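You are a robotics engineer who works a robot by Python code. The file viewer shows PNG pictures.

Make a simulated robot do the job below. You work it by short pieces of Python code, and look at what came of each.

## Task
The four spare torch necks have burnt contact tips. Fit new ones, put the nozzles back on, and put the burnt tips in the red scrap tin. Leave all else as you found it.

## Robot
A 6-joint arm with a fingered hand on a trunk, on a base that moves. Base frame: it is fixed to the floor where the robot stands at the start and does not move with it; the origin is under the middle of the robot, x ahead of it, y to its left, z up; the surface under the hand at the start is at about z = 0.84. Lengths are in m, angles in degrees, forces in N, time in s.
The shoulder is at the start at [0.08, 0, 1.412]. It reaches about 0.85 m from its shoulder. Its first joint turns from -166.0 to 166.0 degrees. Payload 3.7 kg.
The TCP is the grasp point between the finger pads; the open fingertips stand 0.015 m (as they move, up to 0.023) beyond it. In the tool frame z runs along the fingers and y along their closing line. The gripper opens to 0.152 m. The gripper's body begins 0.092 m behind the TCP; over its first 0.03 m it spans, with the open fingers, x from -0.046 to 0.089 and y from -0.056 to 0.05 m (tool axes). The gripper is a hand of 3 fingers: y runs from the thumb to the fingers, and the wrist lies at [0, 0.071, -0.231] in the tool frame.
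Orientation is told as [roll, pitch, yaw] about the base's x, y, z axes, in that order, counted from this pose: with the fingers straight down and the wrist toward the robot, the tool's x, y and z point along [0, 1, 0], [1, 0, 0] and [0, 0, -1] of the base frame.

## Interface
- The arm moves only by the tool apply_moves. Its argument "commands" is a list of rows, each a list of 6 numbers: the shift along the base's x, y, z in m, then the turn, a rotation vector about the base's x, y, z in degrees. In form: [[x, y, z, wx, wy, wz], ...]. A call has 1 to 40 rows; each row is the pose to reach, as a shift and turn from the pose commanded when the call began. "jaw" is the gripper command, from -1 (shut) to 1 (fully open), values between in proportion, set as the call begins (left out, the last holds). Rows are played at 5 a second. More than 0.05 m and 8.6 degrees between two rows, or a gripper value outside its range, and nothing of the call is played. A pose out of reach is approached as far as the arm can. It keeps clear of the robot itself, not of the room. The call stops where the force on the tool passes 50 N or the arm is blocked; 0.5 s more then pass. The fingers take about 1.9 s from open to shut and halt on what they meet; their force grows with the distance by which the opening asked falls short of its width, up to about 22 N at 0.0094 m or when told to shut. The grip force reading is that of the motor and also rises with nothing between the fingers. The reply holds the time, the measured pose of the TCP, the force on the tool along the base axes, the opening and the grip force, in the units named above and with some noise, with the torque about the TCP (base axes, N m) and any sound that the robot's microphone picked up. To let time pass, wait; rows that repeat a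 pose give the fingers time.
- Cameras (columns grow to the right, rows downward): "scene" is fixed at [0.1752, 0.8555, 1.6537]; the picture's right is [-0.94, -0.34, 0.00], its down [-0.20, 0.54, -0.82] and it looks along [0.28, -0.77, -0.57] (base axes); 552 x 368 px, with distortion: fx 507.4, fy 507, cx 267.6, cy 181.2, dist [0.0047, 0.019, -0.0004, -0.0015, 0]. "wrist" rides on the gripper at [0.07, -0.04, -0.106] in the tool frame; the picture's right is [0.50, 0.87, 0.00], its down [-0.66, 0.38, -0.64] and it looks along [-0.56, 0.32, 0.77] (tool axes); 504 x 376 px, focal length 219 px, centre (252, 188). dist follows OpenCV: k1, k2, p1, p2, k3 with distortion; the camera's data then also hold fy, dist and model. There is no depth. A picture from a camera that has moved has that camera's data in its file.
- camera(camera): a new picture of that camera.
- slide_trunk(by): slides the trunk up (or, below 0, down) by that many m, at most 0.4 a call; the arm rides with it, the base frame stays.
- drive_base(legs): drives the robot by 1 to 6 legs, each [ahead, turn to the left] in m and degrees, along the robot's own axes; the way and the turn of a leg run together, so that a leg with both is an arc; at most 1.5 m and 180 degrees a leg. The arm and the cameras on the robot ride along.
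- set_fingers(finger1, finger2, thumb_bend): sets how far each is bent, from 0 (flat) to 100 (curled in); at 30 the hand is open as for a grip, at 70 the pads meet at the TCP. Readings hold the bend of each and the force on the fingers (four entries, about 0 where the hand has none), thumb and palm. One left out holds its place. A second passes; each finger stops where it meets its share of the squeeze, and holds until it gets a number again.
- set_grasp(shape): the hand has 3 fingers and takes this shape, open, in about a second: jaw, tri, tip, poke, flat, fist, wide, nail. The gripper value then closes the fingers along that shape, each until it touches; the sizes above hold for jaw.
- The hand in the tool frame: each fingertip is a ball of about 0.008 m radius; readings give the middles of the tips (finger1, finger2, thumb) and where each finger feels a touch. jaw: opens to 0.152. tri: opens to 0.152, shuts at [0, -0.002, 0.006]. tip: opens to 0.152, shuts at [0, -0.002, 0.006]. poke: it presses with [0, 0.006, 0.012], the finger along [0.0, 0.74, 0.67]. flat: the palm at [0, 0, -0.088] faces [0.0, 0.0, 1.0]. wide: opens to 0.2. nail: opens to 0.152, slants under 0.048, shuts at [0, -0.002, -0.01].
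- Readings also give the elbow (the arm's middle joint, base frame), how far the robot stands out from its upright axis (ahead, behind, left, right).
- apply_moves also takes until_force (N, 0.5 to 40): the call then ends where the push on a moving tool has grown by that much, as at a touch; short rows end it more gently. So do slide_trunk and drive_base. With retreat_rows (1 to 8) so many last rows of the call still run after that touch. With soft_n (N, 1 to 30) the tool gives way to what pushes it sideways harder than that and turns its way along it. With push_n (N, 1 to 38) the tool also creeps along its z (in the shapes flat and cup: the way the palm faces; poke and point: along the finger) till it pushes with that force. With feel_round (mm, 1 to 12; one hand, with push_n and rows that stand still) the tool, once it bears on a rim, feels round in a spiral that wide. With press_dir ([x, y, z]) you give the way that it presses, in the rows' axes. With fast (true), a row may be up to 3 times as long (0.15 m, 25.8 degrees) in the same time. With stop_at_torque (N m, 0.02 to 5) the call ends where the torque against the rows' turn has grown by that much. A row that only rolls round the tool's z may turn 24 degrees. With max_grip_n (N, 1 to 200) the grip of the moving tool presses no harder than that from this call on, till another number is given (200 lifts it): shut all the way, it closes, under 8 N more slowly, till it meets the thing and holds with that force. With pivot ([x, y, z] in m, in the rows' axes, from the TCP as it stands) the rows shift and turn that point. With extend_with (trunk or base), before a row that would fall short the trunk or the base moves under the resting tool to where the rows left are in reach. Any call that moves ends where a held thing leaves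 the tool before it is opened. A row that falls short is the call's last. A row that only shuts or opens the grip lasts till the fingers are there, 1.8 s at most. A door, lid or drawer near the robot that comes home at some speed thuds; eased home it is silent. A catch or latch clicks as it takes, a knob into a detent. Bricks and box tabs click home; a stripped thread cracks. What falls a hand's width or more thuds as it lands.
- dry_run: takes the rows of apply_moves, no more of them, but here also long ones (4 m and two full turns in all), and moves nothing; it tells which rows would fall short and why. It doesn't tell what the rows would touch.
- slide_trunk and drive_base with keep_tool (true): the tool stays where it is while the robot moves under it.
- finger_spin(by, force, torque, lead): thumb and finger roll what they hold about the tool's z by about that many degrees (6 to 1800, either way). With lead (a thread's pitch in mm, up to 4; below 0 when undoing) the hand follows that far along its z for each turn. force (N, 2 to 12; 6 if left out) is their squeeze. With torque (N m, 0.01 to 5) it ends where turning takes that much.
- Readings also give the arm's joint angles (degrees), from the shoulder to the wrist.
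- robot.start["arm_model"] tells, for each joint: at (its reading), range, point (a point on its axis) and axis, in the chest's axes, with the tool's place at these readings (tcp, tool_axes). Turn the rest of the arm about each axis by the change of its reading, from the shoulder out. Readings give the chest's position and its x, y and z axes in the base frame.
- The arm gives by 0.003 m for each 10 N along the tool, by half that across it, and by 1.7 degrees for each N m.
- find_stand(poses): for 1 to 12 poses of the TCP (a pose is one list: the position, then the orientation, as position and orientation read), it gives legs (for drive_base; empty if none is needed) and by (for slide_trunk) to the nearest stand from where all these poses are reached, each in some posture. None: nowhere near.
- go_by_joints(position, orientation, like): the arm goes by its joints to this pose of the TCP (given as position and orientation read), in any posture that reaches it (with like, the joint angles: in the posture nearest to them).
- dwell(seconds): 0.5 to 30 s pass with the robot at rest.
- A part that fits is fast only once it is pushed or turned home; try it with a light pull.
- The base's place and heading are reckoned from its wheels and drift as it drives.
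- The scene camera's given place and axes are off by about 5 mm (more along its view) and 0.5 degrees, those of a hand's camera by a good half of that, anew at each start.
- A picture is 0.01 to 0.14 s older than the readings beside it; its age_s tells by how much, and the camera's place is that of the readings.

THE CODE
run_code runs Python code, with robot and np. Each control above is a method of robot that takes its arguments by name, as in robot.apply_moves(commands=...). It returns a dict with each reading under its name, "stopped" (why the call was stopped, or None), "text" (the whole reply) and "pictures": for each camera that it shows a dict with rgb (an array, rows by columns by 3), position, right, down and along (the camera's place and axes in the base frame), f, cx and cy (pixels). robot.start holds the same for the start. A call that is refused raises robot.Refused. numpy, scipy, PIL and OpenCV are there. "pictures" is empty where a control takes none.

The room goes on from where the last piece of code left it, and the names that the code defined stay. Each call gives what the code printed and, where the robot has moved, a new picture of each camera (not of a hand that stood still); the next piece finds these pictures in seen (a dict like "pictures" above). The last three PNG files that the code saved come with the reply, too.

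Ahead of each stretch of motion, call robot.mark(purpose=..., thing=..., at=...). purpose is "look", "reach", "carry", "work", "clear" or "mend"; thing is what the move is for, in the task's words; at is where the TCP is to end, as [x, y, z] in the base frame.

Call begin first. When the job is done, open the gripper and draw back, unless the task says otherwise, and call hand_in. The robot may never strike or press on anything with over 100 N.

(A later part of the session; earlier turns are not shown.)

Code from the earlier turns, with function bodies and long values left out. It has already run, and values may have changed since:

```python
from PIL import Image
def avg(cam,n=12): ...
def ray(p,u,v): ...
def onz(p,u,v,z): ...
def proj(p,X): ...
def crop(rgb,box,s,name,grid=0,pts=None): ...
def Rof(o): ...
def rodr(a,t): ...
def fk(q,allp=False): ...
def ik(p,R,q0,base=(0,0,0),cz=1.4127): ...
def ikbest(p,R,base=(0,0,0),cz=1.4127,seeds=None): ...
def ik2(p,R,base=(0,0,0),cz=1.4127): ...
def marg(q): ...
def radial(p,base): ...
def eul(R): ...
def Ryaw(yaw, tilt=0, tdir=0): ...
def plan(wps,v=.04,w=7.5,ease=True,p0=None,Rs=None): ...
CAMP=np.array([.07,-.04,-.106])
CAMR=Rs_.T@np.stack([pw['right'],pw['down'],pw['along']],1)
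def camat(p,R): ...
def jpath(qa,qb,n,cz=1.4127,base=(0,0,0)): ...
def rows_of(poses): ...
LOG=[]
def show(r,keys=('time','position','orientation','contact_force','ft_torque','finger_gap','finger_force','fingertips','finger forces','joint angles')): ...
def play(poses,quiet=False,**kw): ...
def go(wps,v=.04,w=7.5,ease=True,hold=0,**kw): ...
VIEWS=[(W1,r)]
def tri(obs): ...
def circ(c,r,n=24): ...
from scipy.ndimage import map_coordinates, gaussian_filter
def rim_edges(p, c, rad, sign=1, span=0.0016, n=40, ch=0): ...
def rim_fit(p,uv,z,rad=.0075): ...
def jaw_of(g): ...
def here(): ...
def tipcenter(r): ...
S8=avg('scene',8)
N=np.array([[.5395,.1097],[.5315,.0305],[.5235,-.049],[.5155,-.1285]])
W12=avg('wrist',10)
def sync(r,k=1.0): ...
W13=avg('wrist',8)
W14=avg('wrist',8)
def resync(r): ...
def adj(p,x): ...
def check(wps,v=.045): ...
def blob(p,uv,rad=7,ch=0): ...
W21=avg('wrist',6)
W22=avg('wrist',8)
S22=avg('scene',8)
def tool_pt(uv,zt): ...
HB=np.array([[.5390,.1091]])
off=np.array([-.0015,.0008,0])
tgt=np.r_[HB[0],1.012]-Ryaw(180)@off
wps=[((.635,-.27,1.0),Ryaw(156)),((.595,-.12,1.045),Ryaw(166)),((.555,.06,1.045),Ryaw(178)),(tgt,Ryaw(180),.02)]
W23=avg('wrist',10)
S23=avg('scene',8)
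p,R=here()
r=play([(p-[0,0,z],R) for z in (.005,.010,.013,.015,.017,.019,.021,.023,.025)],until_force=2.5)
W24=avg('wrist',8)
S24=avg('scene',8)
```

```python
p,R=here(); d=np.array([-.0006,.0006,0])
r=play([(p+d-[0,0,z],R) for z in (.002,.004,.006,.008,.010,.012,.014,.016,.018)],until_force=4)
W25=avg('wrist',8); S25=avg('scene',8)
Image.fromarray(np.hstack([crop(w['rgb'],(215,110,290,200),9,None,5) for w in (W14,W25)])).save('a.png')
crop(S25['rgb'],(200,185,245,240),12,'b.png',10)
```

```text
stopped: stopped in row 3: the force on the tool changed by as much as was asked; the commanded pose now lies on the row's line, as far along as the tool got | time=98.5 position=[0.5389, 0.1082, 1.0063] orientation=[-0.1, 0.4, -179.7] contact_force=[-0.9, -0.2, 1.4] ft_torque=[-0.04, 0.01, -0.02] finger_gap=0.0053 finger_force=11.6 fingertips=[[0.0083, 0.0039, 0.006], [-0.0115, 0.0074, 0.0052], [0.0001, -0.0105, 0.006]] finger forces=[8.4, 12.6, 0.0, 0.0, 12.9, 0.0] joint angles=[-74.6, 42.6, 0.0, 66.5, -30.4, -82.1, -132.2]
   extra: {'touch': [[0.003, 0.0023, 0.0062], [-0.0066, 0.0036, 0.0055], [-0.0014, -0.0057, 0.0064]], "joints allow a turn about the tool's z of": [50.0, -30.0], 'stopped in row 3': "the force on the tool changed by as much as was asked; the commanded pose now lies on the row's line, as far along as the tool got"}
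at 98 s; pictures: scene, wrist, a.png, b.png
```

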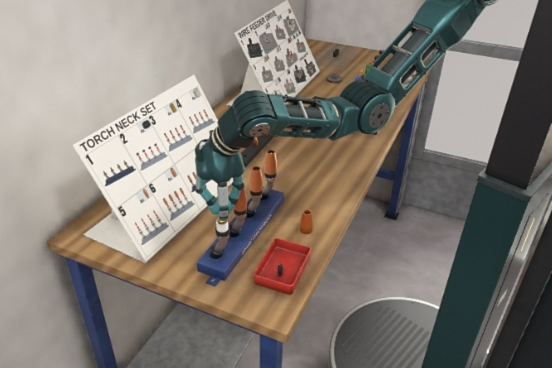

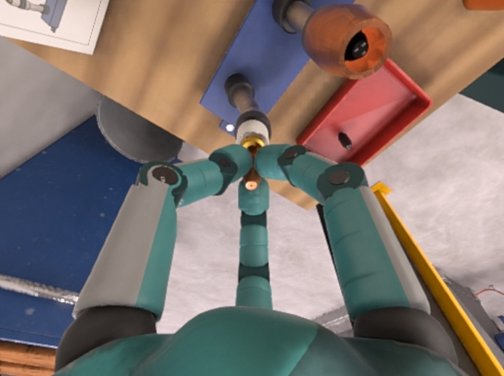

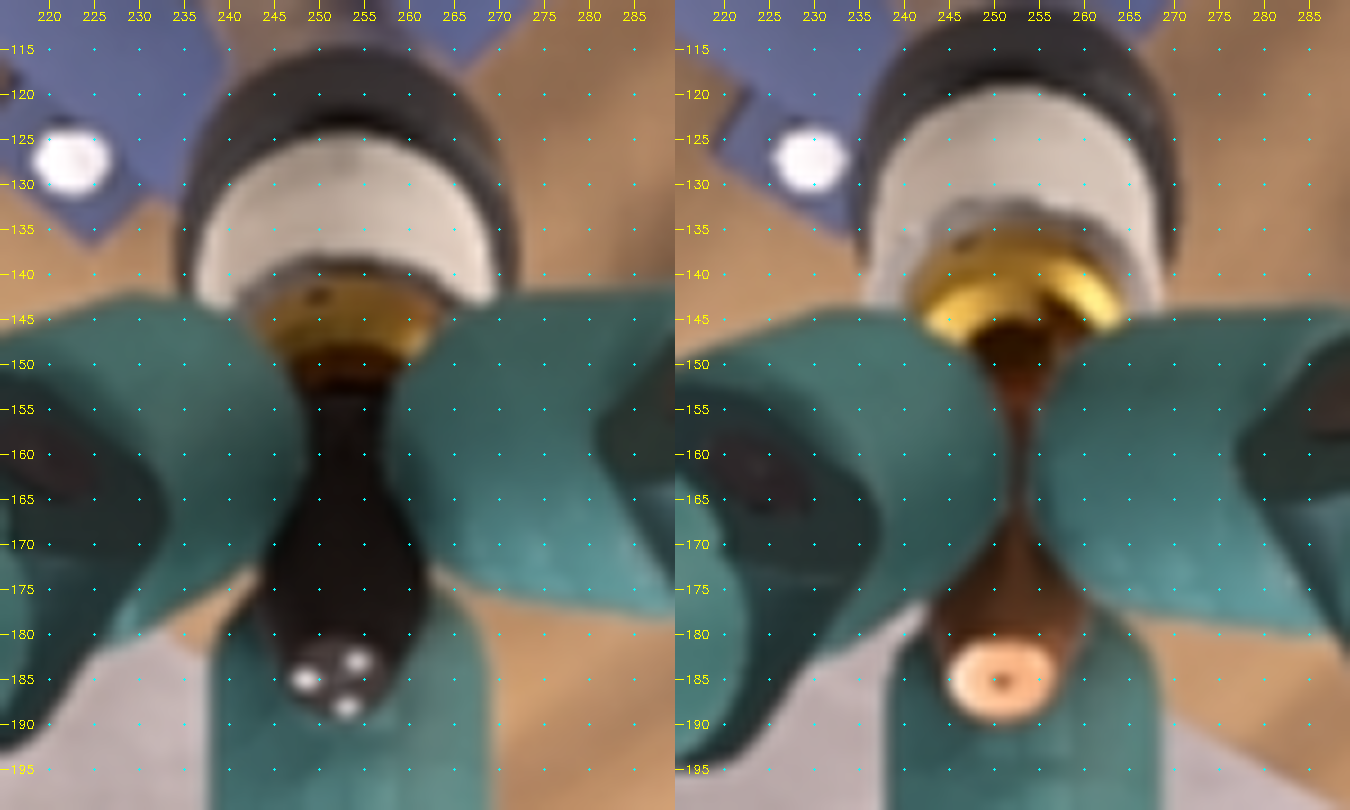

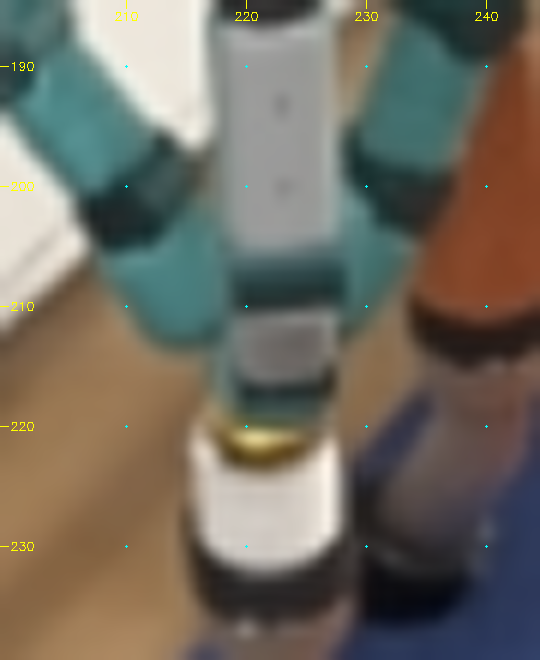

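```python
robot.mark(purpose="mend",thing="new contact tip",at=[.540,.106,.995])
p,R=here(); d=np.array([.0012,-.0023,0])
r=play([(p+d*.5+[0,0,.001],R),(p+d+[0,0,.001],R)]+[(p+d-[0,0,z],R) for z in (0,.002,.004,.006,.008,.010,.012,.014,.016,.018)],until_force=4)
print(tipcenter(r))
W26=avg('wrist',8); S26=avg('scene',8)
Image.fromarray(np.hstack([crop(w['rgb'],(215,110,290,200),9,None,5) for w in (W14,W26)])).save('a.png')
```

```text
stopped: stopped in row 10: the force on the tool changed by as much as was asked; the commanded pose now lies on the row's line, as far along as the tool got | time=101.0 position=[0.5405, 0.1068, 0.9973] orientation=[-0.2, 0.4, -179.7] contact_force=[1.9, 0.1, 0.5] ft_torque=[0.0, 0.02, -0.01] finger_gap=0.006 finger_force=12.1 fingertips=[[0.0087, 0.005, 0.006], [-0.0109, 0.006, 0.0062], [0.0001, -0.0105, 0.006]] finger forces=[7.6, 12.3, 0.0, 0.1, 13.0, 0.0] joint angles=[-74.3, 42.0, 0.0, 65.8, -30.4, -80.7, -131.7]
   extra: {'touch': [[0.0027, 0.0015, 0.0058], [-0.0069, 0.0038, 0.0061], [-0.0006, -0.0057, 0.0062]], "joints allow a turn about the tool's z of": [50.0, -30.0], 'stopped in row 10': "the force on the tool changed by as much as was asked; the commanded pose now lies on the row's line, as far along as the tool got"}
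(array([-0.00135792,  0.00044472,  0.00606667]), np.float64(0.011041394703607108), array([0.5400904 , 0.10817697, 0.99123515]))
at 101 s; pictures: scene, wrist, a.png
```

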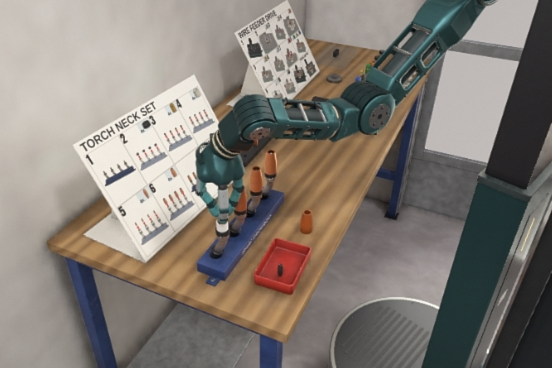

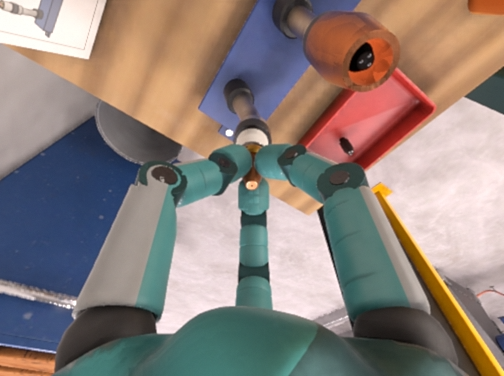

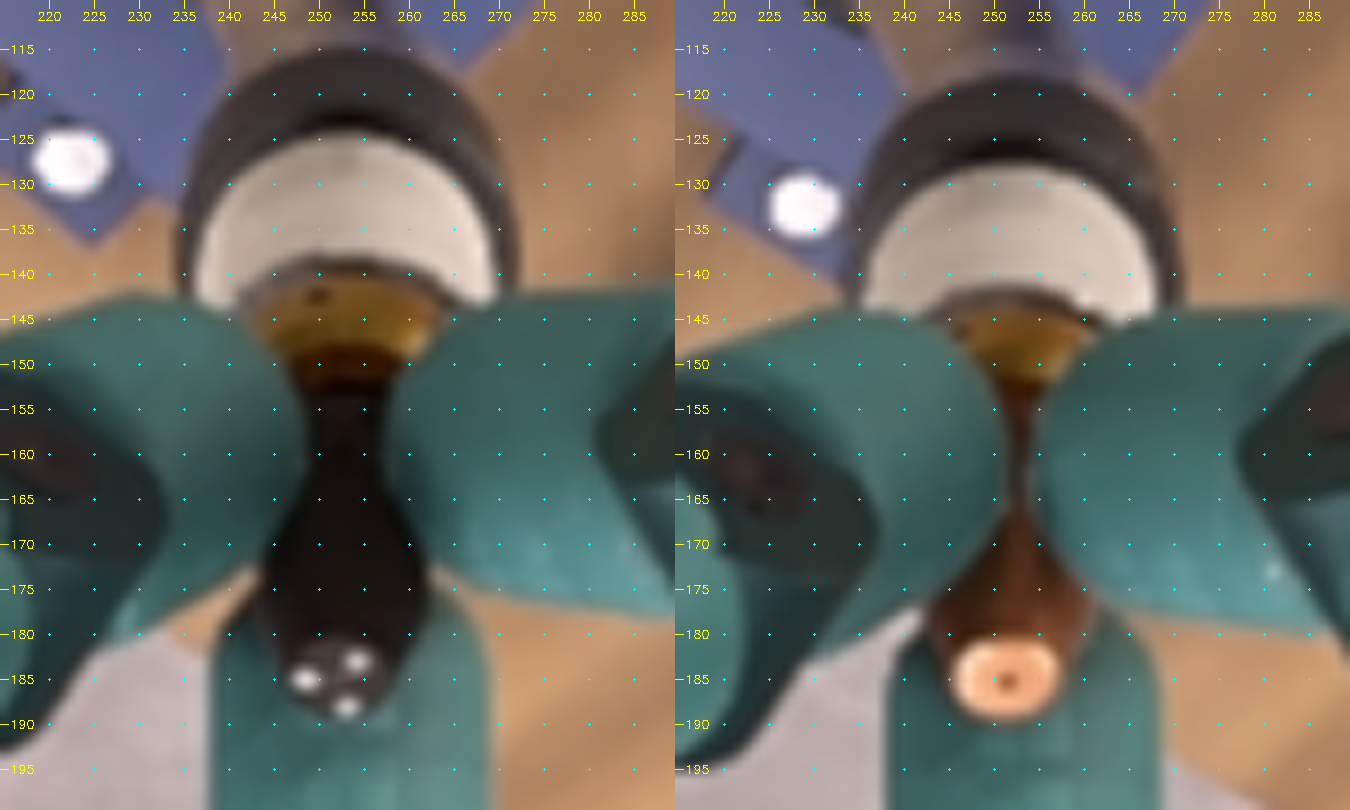

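```python
robot.mark(purpose="work",thing="new contact tip",at=[.540,.107,.992])
p,R=here()
r=play([(p+[.0004,0,0],R)]*3,push_n=3)
r=robot.finger_spin(by=540,force=8,lead=1.25,torque=0.12); LOG.append(r); print(r['text']); resync(r)
W27=avg('wrist',8); S27=avg('scene',8)
Image.fromarray(np.hstack([crop(w['rgb'],(215,110,290,200),9,None,5) for w in (W13,W27)])).save('a.png')
```

```text
stopped: None | time=102.1 position=[0.5404, 0.1069, 0.9968] orientation=[-0.2, 0.5, -179.7] contact_force=[0.9, -1.5, 3.9] ft_torque=[0.0, 0.04, 0.02] finger_gap=0.0066 finger_force=12.2 fingertips=[[0.0087, 0.005, 0.006], [-0.0109, 0.006, 0.0062], [0.0001, -0.0105, 0.006]] finger forces=[8.8, 13.0, 0.1, 0.0, 13.6, 0.1] joint angles=[-74.4, 41.9, 0.0, 65.7, -30.5, -80.6, -131.6]
   extra: {'mean force': [1.85, -0.81, 2.6], 'touch': [[0.0032, 0.0024, 0.0061], [-0.0073, 0.0032, 0.0065], [-0.0017, -0.0058, 0.006]], "joints allow a turn about the tool's z of": [50.0, -30.0]}
time: 165.0
position: [0.5422, 0.1067, 0.9948]
orientation: [-0.2, -1.4, 148.4]
contact_force: [-0.5, -0.2, 0.5]
mean force: [-0.14, -0.43, 0.47]
ft_torque: [-0.01, 0.01, 0.02]
finger_gap: 0.0138
finger_force: 0.1
shape: tip
bend: [68.0, 68.0, 67.0]
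finger forces: [1.2, 0.7, 0.0, 0.1, 0.8, 0.0]
fingertips: [[0.0111, 0.0069, 0.0044], [-0.0115, 0.0068, 0.005], [-0.0005, -0.012, 0.0046]]
touch: [[0.005, 0.0039, 0.0045], [-0.0049, 0.004, 0.005], [-0.0004, -0.005, 0.005]]
joint angles: [-75.3, 51.4, 0.0, 46.3, -38.3, -91.6, -99.9]
elbow: [0.3222, -0.0665, 1.2239]
trunk travel left (down, up): [-0.772, 0.068]
robot x, y, heading: [0.0759, -0.263, -23.6]
stands out: [0.348, 0.268, 0.586, 0.304]
chest position: [0.0706, -0.2618, 1.4113]
chest axes: [[0.9167, -0.3997, 0.0], [0.3997, 0.9167, -0.0001], [0.0001, 0.0001, 1.0]]
fingers rolled: 330.0
strokes: 11
at 165 s; pictures: scene, wrist, a.png
```

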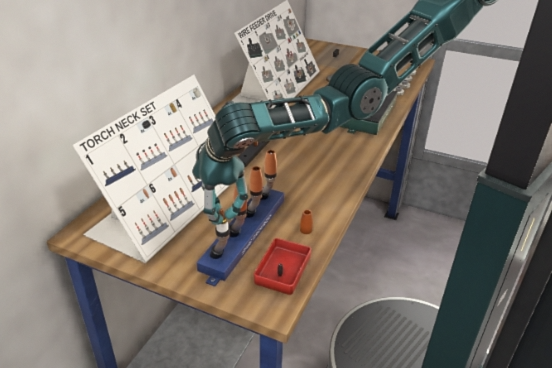

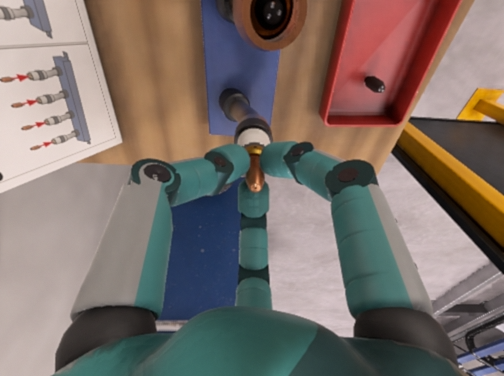

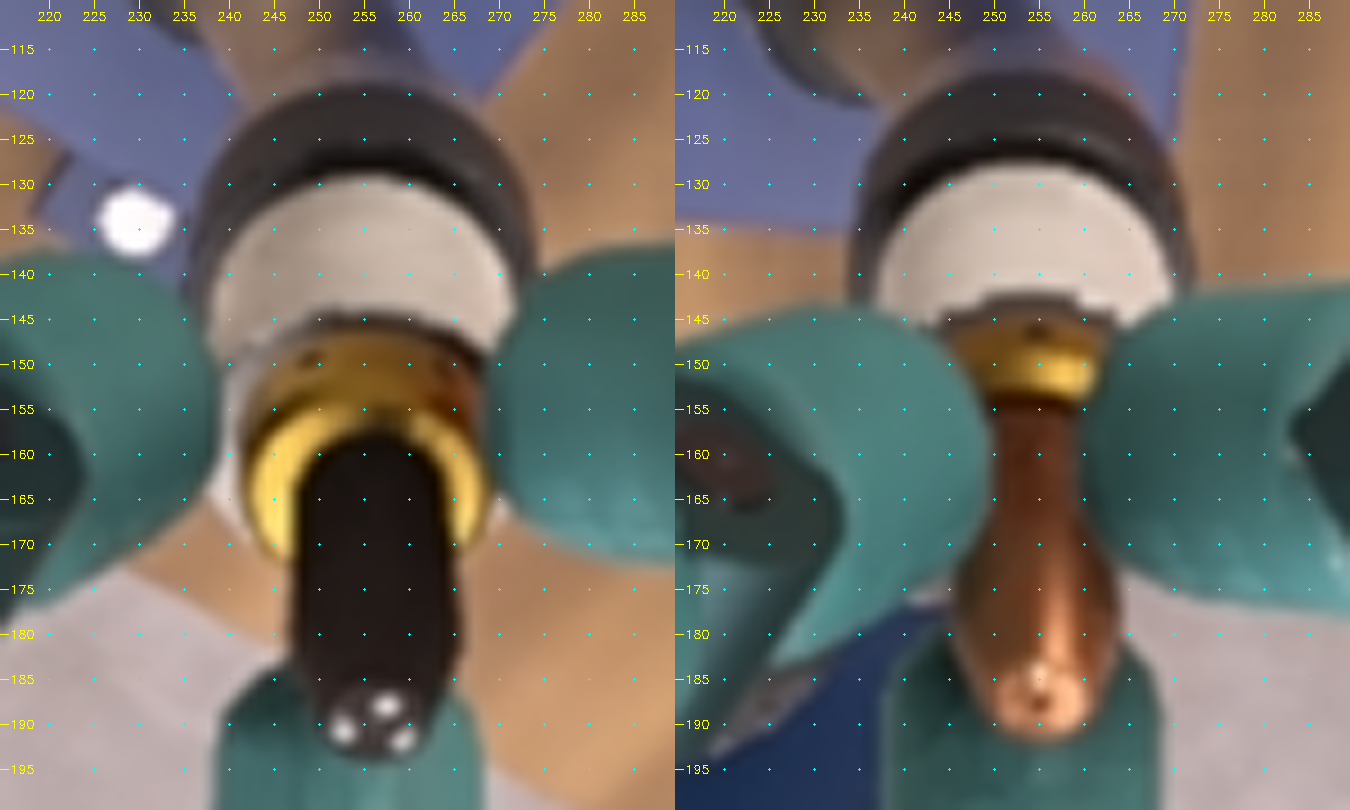

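```python
print({k:v for k,v in r.items() if k in('stopped','strokes','fingers rolled','heard')})
def vedge(p,u,v0,span=4,sign=1,ch=1,w=2):
    vs=np.arange(v0-span,v0+span,.05); g=p['rgb'][...,ch].astype(float)
    val=np.mean([map_coordinates(g,[vs,np.full_like(vs,u+du)],order=3) for du in np.arange(-w,w+.1,1)],0)
    return vs[(sign*np.gradient(val)).argmax()]
def tip_height(p,uc,vc,top,zc=.948,rc=.0118):
    vc=vedge(p,uc,vc); E=onz(p,uc,vc,zc); o=np.array(p['position']); h=(E-o)[:2]; h/=np.linalg.norm(h); ax=E[:2]+h*rc
    o,d=ray(p,*top); s=((ax-o[:2])@h)/(d[:2]@h); X=o+s*d
    return ax.round(4),X.round(4),round(vc,2)
for nm,p,uc,vc,top in (('W12 burnt seated',W12,251,106.5,(251,151.7)),('W13 burnt seated',W13,255,129,(256.4,190.3)),('W14 burnt off',W14,252.5,124.3,(252,185.3)),('W24 on rim',W24,253,119.5,(251,185.5)),('W25 on rim',W25,252.3,118.8,(250.8,185.2)),('W26 in',W26,251.7,127.7,(251.5,185.3)),('W27 spun',W27,253.5,127.5,(255,187.7))):
    print(nm,tip_height(p,uc,vc,top))
crop(S27['rgb'],(200,185,245,240),12,'b.png',10)
```

```text
{'stopped': None, 'fingers rolled': 330.0, 'strokes': 11}
W12 burnt seated (array([0.5402, 0.1089]), array([0.5399, 0.1087, 1.0012]), np.float64(107.0))
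W13 burnt seated (array([0.5393, 0.1096]), array([0.5393, 0.1096, 1.0018]), np.float64(129.1))
W14 burnt off (array([0.5391, 0.1101]), array([0.54  , 0.1109, 1.0055]), np.float64(124.35))
W24 on rim (array([0.5388, 0.1093]), array([0.5397, 0.1098, 1.0139]), np.float64(120.0))
W25 on rim (array([0.5396, 0.1094]), array([0.5398, 0.1096, 1.0145]), np.float64(119.2))
W26 in (array([0.5393, 0.1107]), array([0.5389, 0.1105, 1.0022]), np.float64(127.9))
W27 spun (array([0.5389, 0.1112]), array([0.54  , 0.1112, 1.0017]), np.float64(127.9))
at 165 s; pictures: b.png
```

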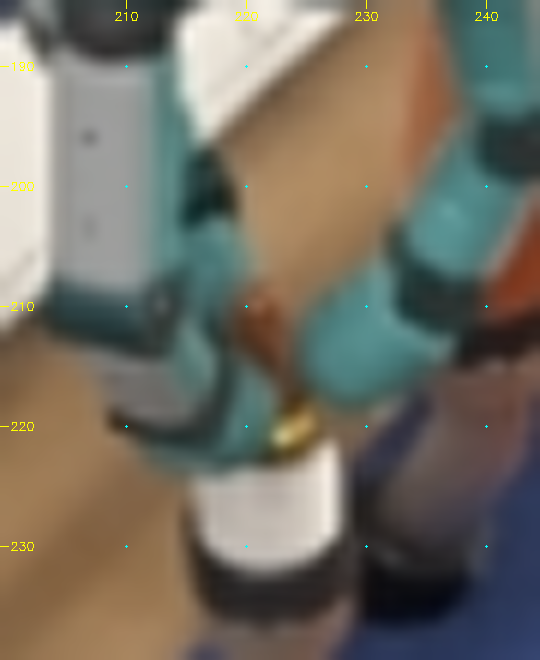

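```python
print(tipcenter(r))
AXN={0:np.array([.540,.1083])}
r=go([((*AXN[0],.9925),Ryaw(198))],jaw=jaw_of(.024))
r=play([here()]*5,jaw=-1,max_grip_n=20); tc=tipcenter(r); print(tc)
W28=avg('wrist',6)
def turn(deg,piv,step=3,dz=0,**kw):
    n=int(np.ceil(abs(deg)/step)); p,R=here(); poses=[]
    for i in range(1,n+1):
        Q=rodr([0,0,1],np.radians(deg*i/n)); poses.append((p+piv-Q@piv+[0,0,dz*i/n],Q@R))
    return play(poses,**kw)
piv=Rof(r['orientation'])@tc[0]; piv[2]=0
r=turn(-48,piv,step=4,stop_at_torque=.12)
W29=avg('wrist',6)
Image.fromarray(np.hstack([crop(w['rgb'],(215,110,290,200),9,None,5) for w in (W28,W29)])).save('a.png')
```

```text
(array([-0.00017327,  0.00080926,  0.00466667]), np.float64(0.012813422604772156), array([0.54151317, 0.1073451 , 0.99015513]))
stopped: None | time=167.2 position=[0.5394, 0.1084, 0.9922] orientation=[0.0, 0.2, -161.8] contact_force=[0.1, 0.3, -0.2] ft_torque=[0.01, -0.01, -0.04] finger_gap=0.0242 finger_force=0.0 fingertips=[[0.0168, 0.0099, 0.0062], [-0.0161, 0.0104, 0.0058], [-0.0001, -0.0201, 0.0063]] finger forces=[0.0, 0.0, 0.0, 0.0, 0.1, 0.0] joint angles=[-72.7, 39.4, 0.0, 69.7, -20.2, -74.2, -149.6]
   extra: {"joints allow a turn about the tool's z of": [70.0, -20.0]}
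stopped: None | time=169.2 position=[0.5398, 0.1093, 0.992] orientation=[-0.1, 0.1, -161.9] contact_force=[-0.3, -0.3, 0.3] ft_torque=[0.0, 0.06, -0.02] finger_gap=0.0103 finger_force=13.9 fingertips=[[0.0106, 0.0057, 0.0056], [-0.0076, 0.0039, 0.0061], [0.0004, -0.0124, 0.0054]] finger forces=[12.8, 12.4, 0.0, 0.0, 11.8, 0.1] joint angles=[-72.7, 39.3, 0.0, 69.8, -20.2, -74.2, -149.6]
   extra: {'mean force': [-0.5, -0.18, 0.29], 'touch': [[0.0072, 0.0022, 0.0067], [-0.0033, 0.0007, 0.0068], [0.0019, -0.0067, 0.0044]], "joints allow a turn about the tool's z of": [70.0, -20.0]}
(array([ 0.00211752, -0.00144385,  0.0057    ]), np.float64(0.011089952189264887), array([0.54183664, 0.10774838, 0.98629884]))
stopped: None | time=172.1 position=[0.5415, 0.1109, 0.9928] orientation=[-0.5, 0.2, 150.2] contact_force=[-0.5, 1.7, 0.5] ft_torque=[0.05, 0.01, -0.01] finger_gap=0.0102 finger_force=14.5 fingertips=[[0.01, 0.0069, 0.0059], [-0.0081, 0.0044, 0.0052], [0.0004, -0.0124, 0.0054]] finger forces=[14.6, 12.9, 0.0, 0.0, 14.6, 0.1] joint angles=[-76.2, 50.7, 0.0, 47.1, -39.7, -90.8, -100.4]
   extra: {'touch': [[0.0068, 0.002, 0.0057], [-0.0046, 0.0014, 0.0073], [0.0019, -0.0081, 0.0048]], "joints allow a turn about the tool's z of": [20.0, -60.0]}
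at 172 s; pictures: scene, wrist, a.png
```

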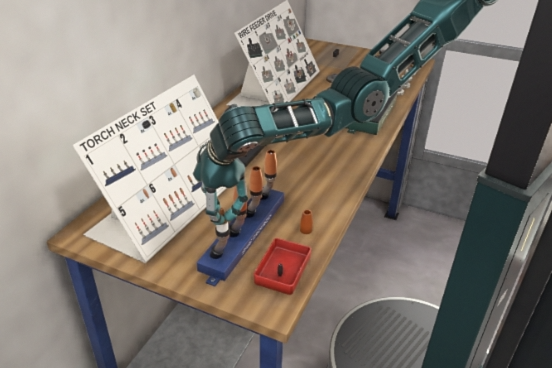

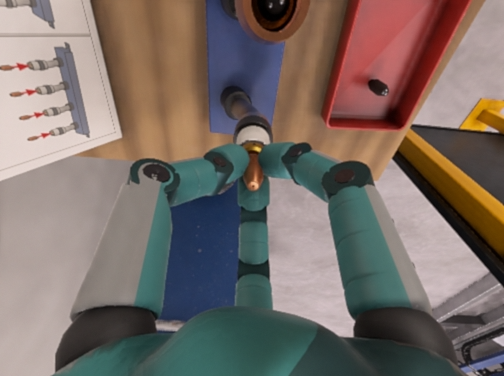

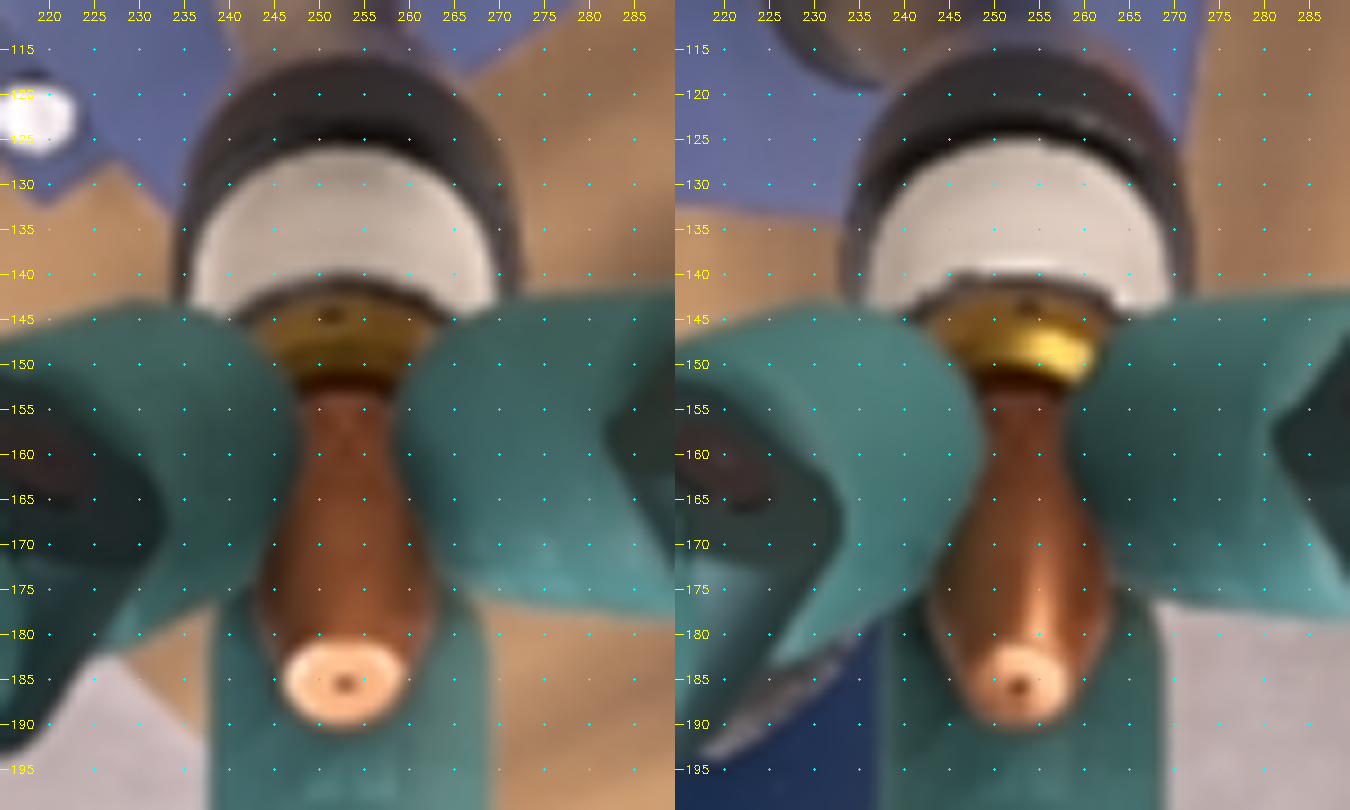

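```python
print('before',tip_height(W29,253,124.7,(252.7,185.8)))
p,R=here()
r=play([(p+[0,0,z],R) for z in (.001,.002,.003,.004)]+[(p+[0,0,.004],R)],until_force=5)
W30=avg('wrist',6)
Image.fromarray(np.hstack([crop(w['rgb'],(215,110,290,200),9,None,5) for w in (W29,W30)])).save('a.png')
```

```text
before (array([0.5397, 0.1101]), array([0.5396, 0.1101, 1.0029]), np.float64(125.0))
stopped: None | time=173.6 position=[0.5416, 0.1099, 0.996] orientation=[-0.4, 0.2, 150.2] contact_force=[-0.7, 0.4, -1.4] ft_torque=[0.0, -0.01, 0.02] finger_gap=0.0096 finger_force=13.9 fingertips=[[0.01, 0.0069, 0.0059], [-0.0084, 0.0047, 0.0056], [0.0004, -0.0124, 0.0054]] finger forces=[13.7, 10.5, 0.0, 0.1, 12.7, 0.1] joint angles=[-76.1, 50.8, 0.0, 47.4, -39.7, -91.1, -100.8]
   extra: {'touch': [[0.0067, 0.0025, 0.0055], [-0.0035, 0.0005, 0.0055], [0.0003, -0.0078, 0.0041]], "joints allow a turn about the tool's z of": [20.0, -60.0]}
at 174 s; pictures: scene, wrist, a.png
```

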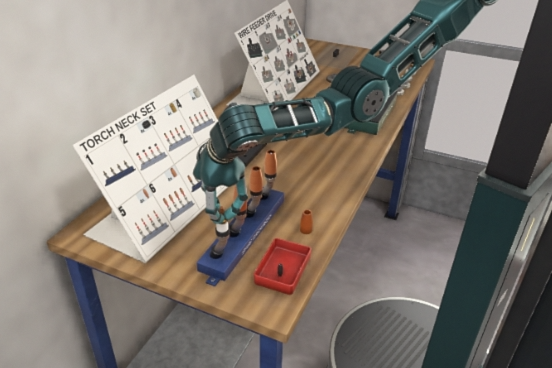

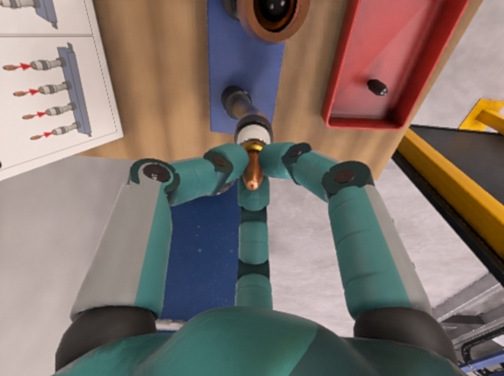

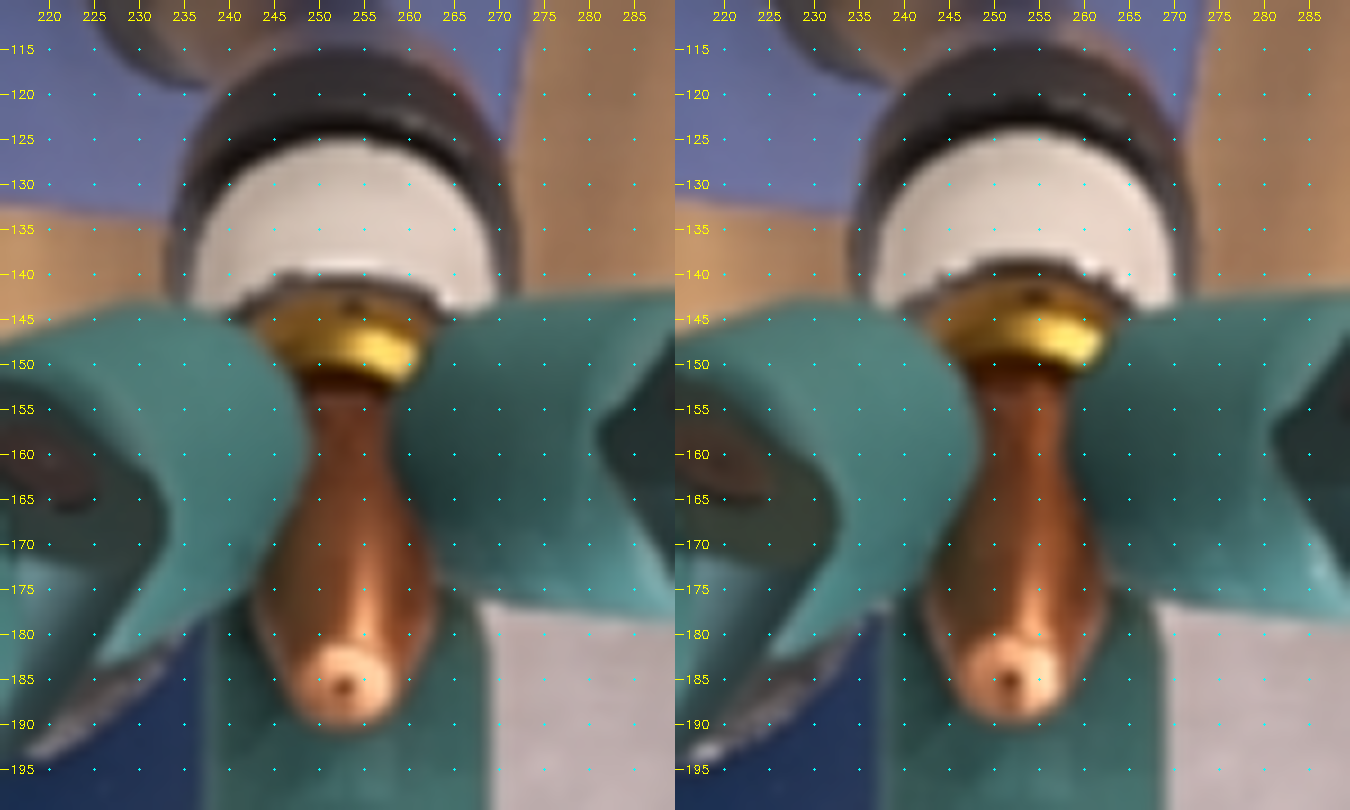

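```python
p,R=here()
r=play([(p-[0,0,z],R) for z in np.arange(.002,.0141,.0012)],until_force=12); print(r['text'])
W31=avg('wrist',6)
Image.fromarray(np.hstack([crop(w['rgb'],(215,110,290,200),9,None,5) for w in (W29,W31)])).save('a.png')
```

```text
stopped: stopped in row 9: the force on the tool changed by as much as was asked; the commanded pose now lies on the row's line, as far along as the tool got | time=175.9 position=[0.5399, 0.11, 0.9935] orientation=[-0.4, 0.2, 150.2] contact_force=[0.5, 0.4, 1.3] ft_torque=[0.0, 0.05, -0.03] finger_gap=0.0105 finger_force=20.2 fingertips=[[0.0108, 0.0057, 0.005], [-0.0069, 0.0036, 0.005], [0.0004, -0.0124, 0.0054]] finger forces=[22.1, 16.4, 0.1, 0.0, 20.6, 0.0] joint angles=[-76.1, 51.1, 0.0, 46.2, -39.7, -90.5, -100.2]
   extra: {'touch': [[0.0066, 0.0021, 0.0064], [-0.0024, 0.0008, 0.0061], [0.0008, -0.0074, 0.0051]], "joints allow a turn about the tool's z of": [20.0, -60.0], 'stopped in row 9': "the force on the tool changed by as much as was asked; the commanded pose now lies on the row's line, as far along as the tool got"}
time: 175.9
position: [0.5399, 0.11, 0.9935]
orientation: [-0.4, 0.2, 150.2]
contact_force: [0.5, 0.4, 1.3]
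ft_torque: [0.0, 0.05, -0.03]
finger_gap: 0.0105
finger_force: 20.2
shape: tip
bend: [69.0, 70.0, 67.0]
finger forces: [22.1, 16.4, 0.1, 0.0, 20.6, 0.0]
fingertips: [[0.0108, 0.0057, 0.005], [-0.0069, 0.0036, 0.005], [0.0004, -0.0124, 0.0054]]
touch: [[0.0066, 0.0021, 0.0064], [-0.0024, 0.0008, 0.0061], [0.0008, -0.0074, 0.0051]]
joint angles: [-76.1, 51.1, 0.0, 46.2, -39.7, -90.5, -100.2]
elbow: [0.3166, -0.064, 1.2278]
joints allow a turn about the tool's z of: [20.0, -60.0]
trunk travel left (down, up): [-0.772, 0.068]
robot x, y, heading: [0.0759, -0.263, -23.6]
stands out: [0.345, 0.268, 0.583, 0.304]
chest position: [0.0691, -0.2625, 1.4118]
chest axes: [[0.9166, -0.3997, 0.0005], [0.3997, 0.9166, 0.0006], [-0.0007, -0.0003, 1.0]]
stopped in row 9: the force on the tool changed by as much as was asked; the commanded pose now lies on the row's line, as far along as the tool got
at 176 s; pictures: scene, wrist, a.png
```

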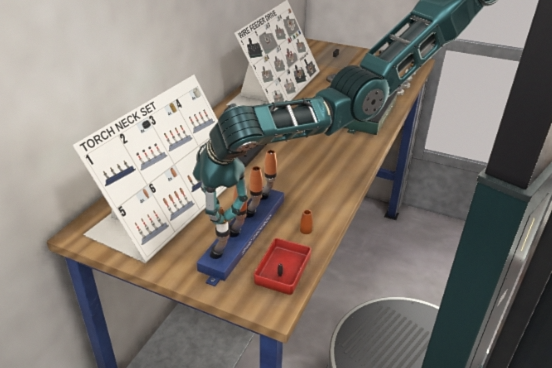

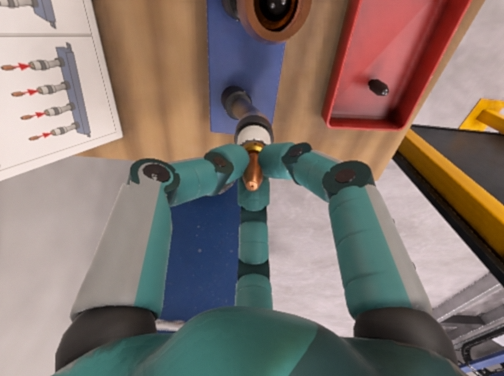

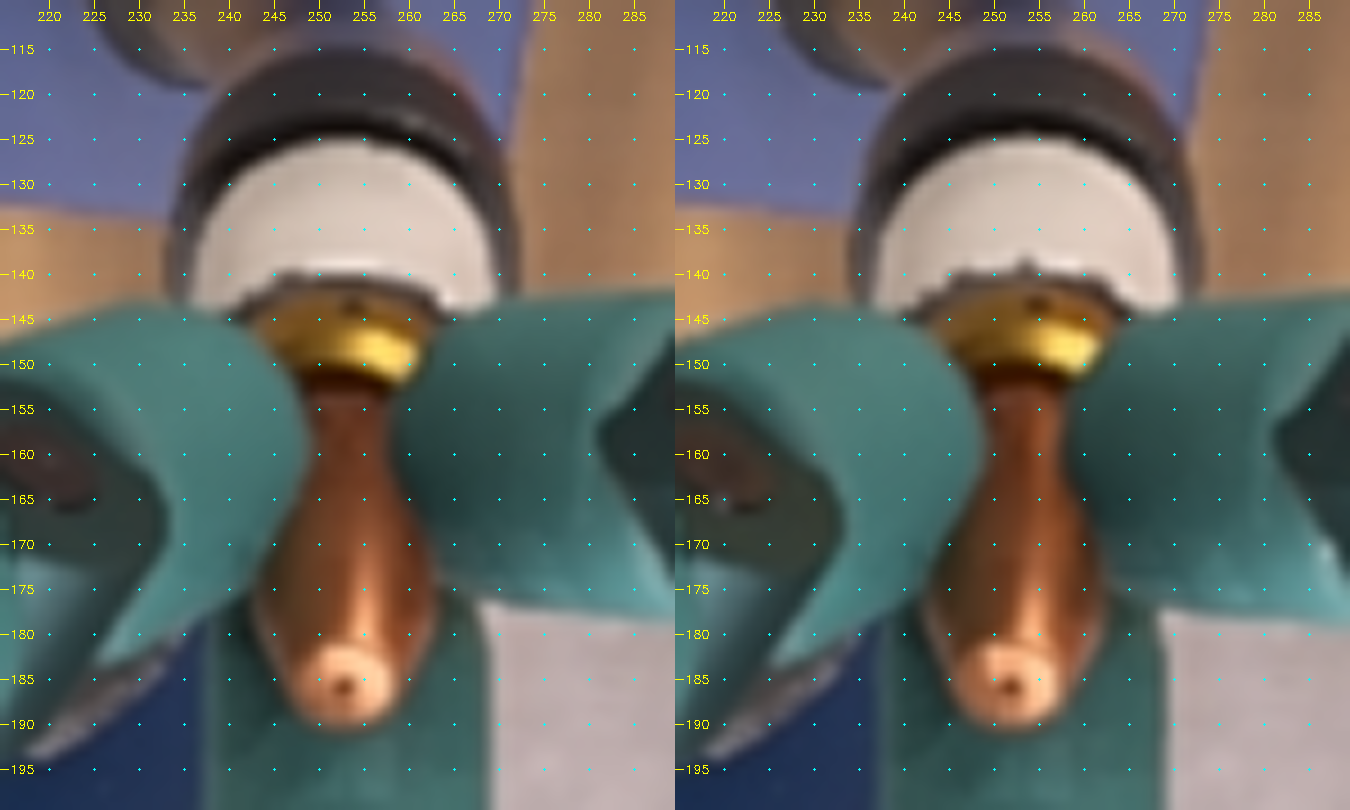

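```python
robot.mark(purpose="clear",thing="new contact tip",at=[.538,.110,1.027])
p,R=here()
rows,ps,Rm=plan([(p+[0,0,.012],Ryaw(158)),((.538,.110,1.027),Ryaw(180))],v=.02)
r=play([(p,R)]+list(zip(ps,Rm)),jaw=jaw_of(.045))
W32=avg('wrist',12); S32=avg('scene',16); VIEWS.append((W32,r))
Image.fromarray(np.hstack([crop(w['rgb'],(225,90,280,165),12,None,5) for w in (W12,W32)])).save('a.png')
Image.fromarray(np.hstack([crop(w['rgb'],(205,200,237,240),20,None,5) for w in (S8,S32)])).save('b.png')
```

```text
stopped: None | time=178.6 position=[0.5394, 0.1097, 1.0254] orientation=[0.3, -0.1, -180.0] contact_force=[-0.4, -0.6, 0.7] ft_torque=[0.02, 0.01, -0.03] finger_gap=0.0435 finger_force=0.1 fingertips=[[0.0259, 0.015, 0.0063], [-0.0261, 0.0144, 0.006], [0.0009, -0.0307, 0.0056]] finger forces=[0.1, 0.0, 0.1, 0.1, 0.0, 0.1] joint angles=[-74.7, 44.3, 0.0, 67.5, -30.2, -85.1, -133.7]
   extra: {"joints allow a turn about the tool's z of": [50.0, -30.0]}
at 179 s; pictures: scene, wrist, a.png, b.png
```

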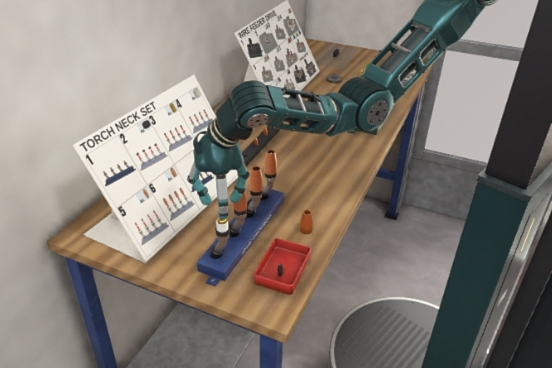

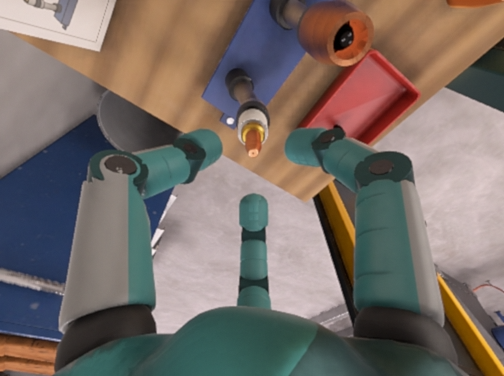

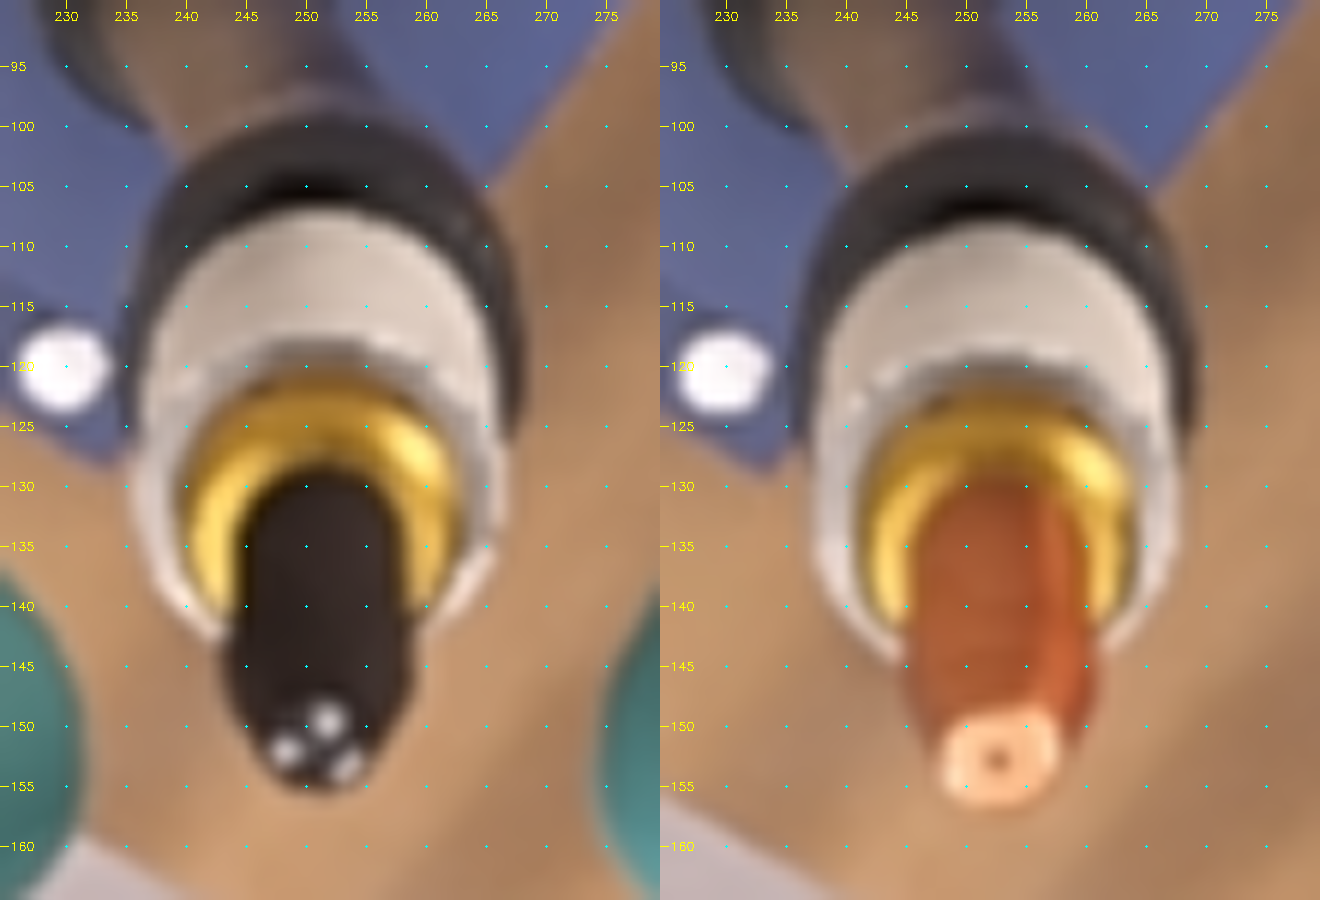

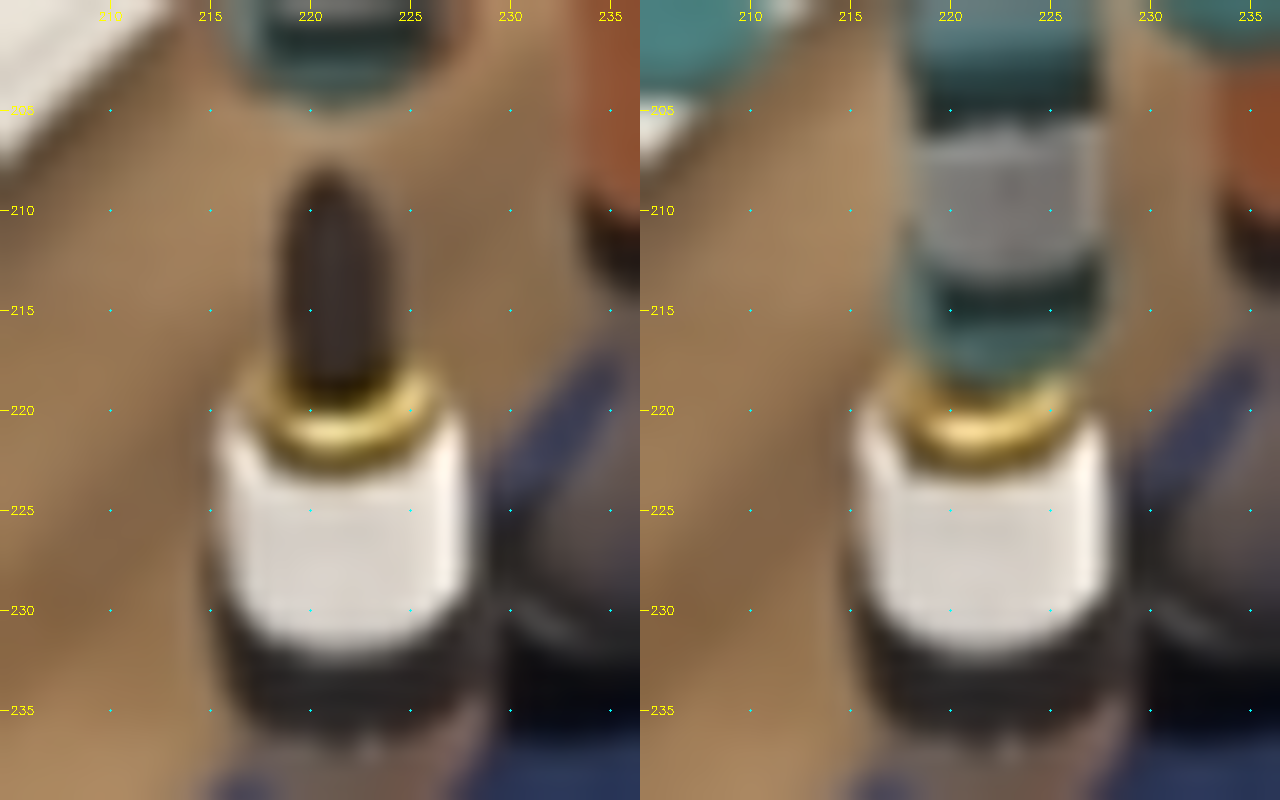

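```python
AXN={0:np.array([.540,.1083]),1:np.array([.5322,.0285]),2:np.array([.5245,-.0511]),3:np.array([.5168,-.1307])}
YAW={0:180,1:176,2:170,3:164}
ORD=['first','second','third','fourth']
GR={}
def close_on(maxn,need,tries=3):
    r=play([here()]*4,jaw=-1,max_grip_n=maxn,quiet=True)
    for _ in range(tries):
        if r['finger_force']>=need: break
        r=play([here()]*2,quiet=True)
    show(r,('time','position','orientation','contact_force','finger_gap','finger_force','finger forces')); return r
def grip_nozzle(k,via):
    robot.mark(purpose="reach",thing=f"nozzle of the {ORD[k]} torch neck",at=[*AXN[k],.978])
    wps=via+[((*AXN[k],1.025),Ryaw(YAW[k])),((*AXN[k],.978),Ryaw(YAW[k]),.025)]
    assert check(wps)>3
    r=go(wps,v=.045,jaw=jaw_of(.05))
    w=avg('wrist',6); c,rad,cu,E=rim_fit(w,proj(w,[*AXN[k]+[-.0005,.0015],1.0045])[0],1.0045); print('rim',c.round(4),rad)
    assert np.linalg.norm(c[:2]-r['position'][:2])<.005 and abs(r['contact_force'][2])<3
    r=close_on(20,15); tc=tipcenter(r); print(tc)
    GR[k]=dict(p=np.array(r['position']),tc=tc,rim=c,w=avg('wrist',6)); return r
sync(r,.5)
r=grip_nozzle(1,[((.537,.075,1.038),Ryaw(178))])
```

```text
margins [27, 23, 22, 24, 27, 29]
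stopped: None | time=180.3 position=[0.5306, 0.0282, 0.9767] orientation=[0.1, 0.1, 176.0] contact_force=[-1.0, 0.2, -0.2] ft_torque=[-0.01, -0.02, 0.02] finger_gap=0.0492 finger_force=0.0 fingertips=[[0.0289, 0.0166, 0.0064], [-0.0296, 0.0169, 0.006], [0.0005, -0.0331, 0.0053]] finger forces=[0.0, 0.0, 0.0, 0.0, 0.1, 0.0] joint angles=[-69.5, 30.3, 0.0, 83.3, -29.7, -85.9, -135.3]
   extra: {"joints allow a turn about the tool's z of": [60.0, -30.0]}
rim [0.5318 0.0315 1.0045] 0.00803350997101131
stopped: None | time=182.8 position=[0.5311, 0.0278, 0.9766] orientation=[0.2, 0.0, 176.1] contact_force=[-0.3, 1.6, -1.2] finger_gap=0.0282 finger_force=19.8 finger forces=[17.3, 15.6, 0.0, 0.0, 18.8, 0.1]
   extra: {'mean force': [-0.28, 0.19, 0.03], 'touch': [[0.0147, 0.0061, 0.0058], [-0.0127, 0.0047, 0.0043], [0.0011, -0.0171, 0.0059]], "joints allow a turn about the tool's z of": [60.0, -30.0]}
(array([ 0.00046719, -0.00171844,  0.0049    ]), np.float64(0.020092645301713216), array([0.53278152, 0.02719995, 0.97170166]))
at 183 s; pictures: scene, wrist
```

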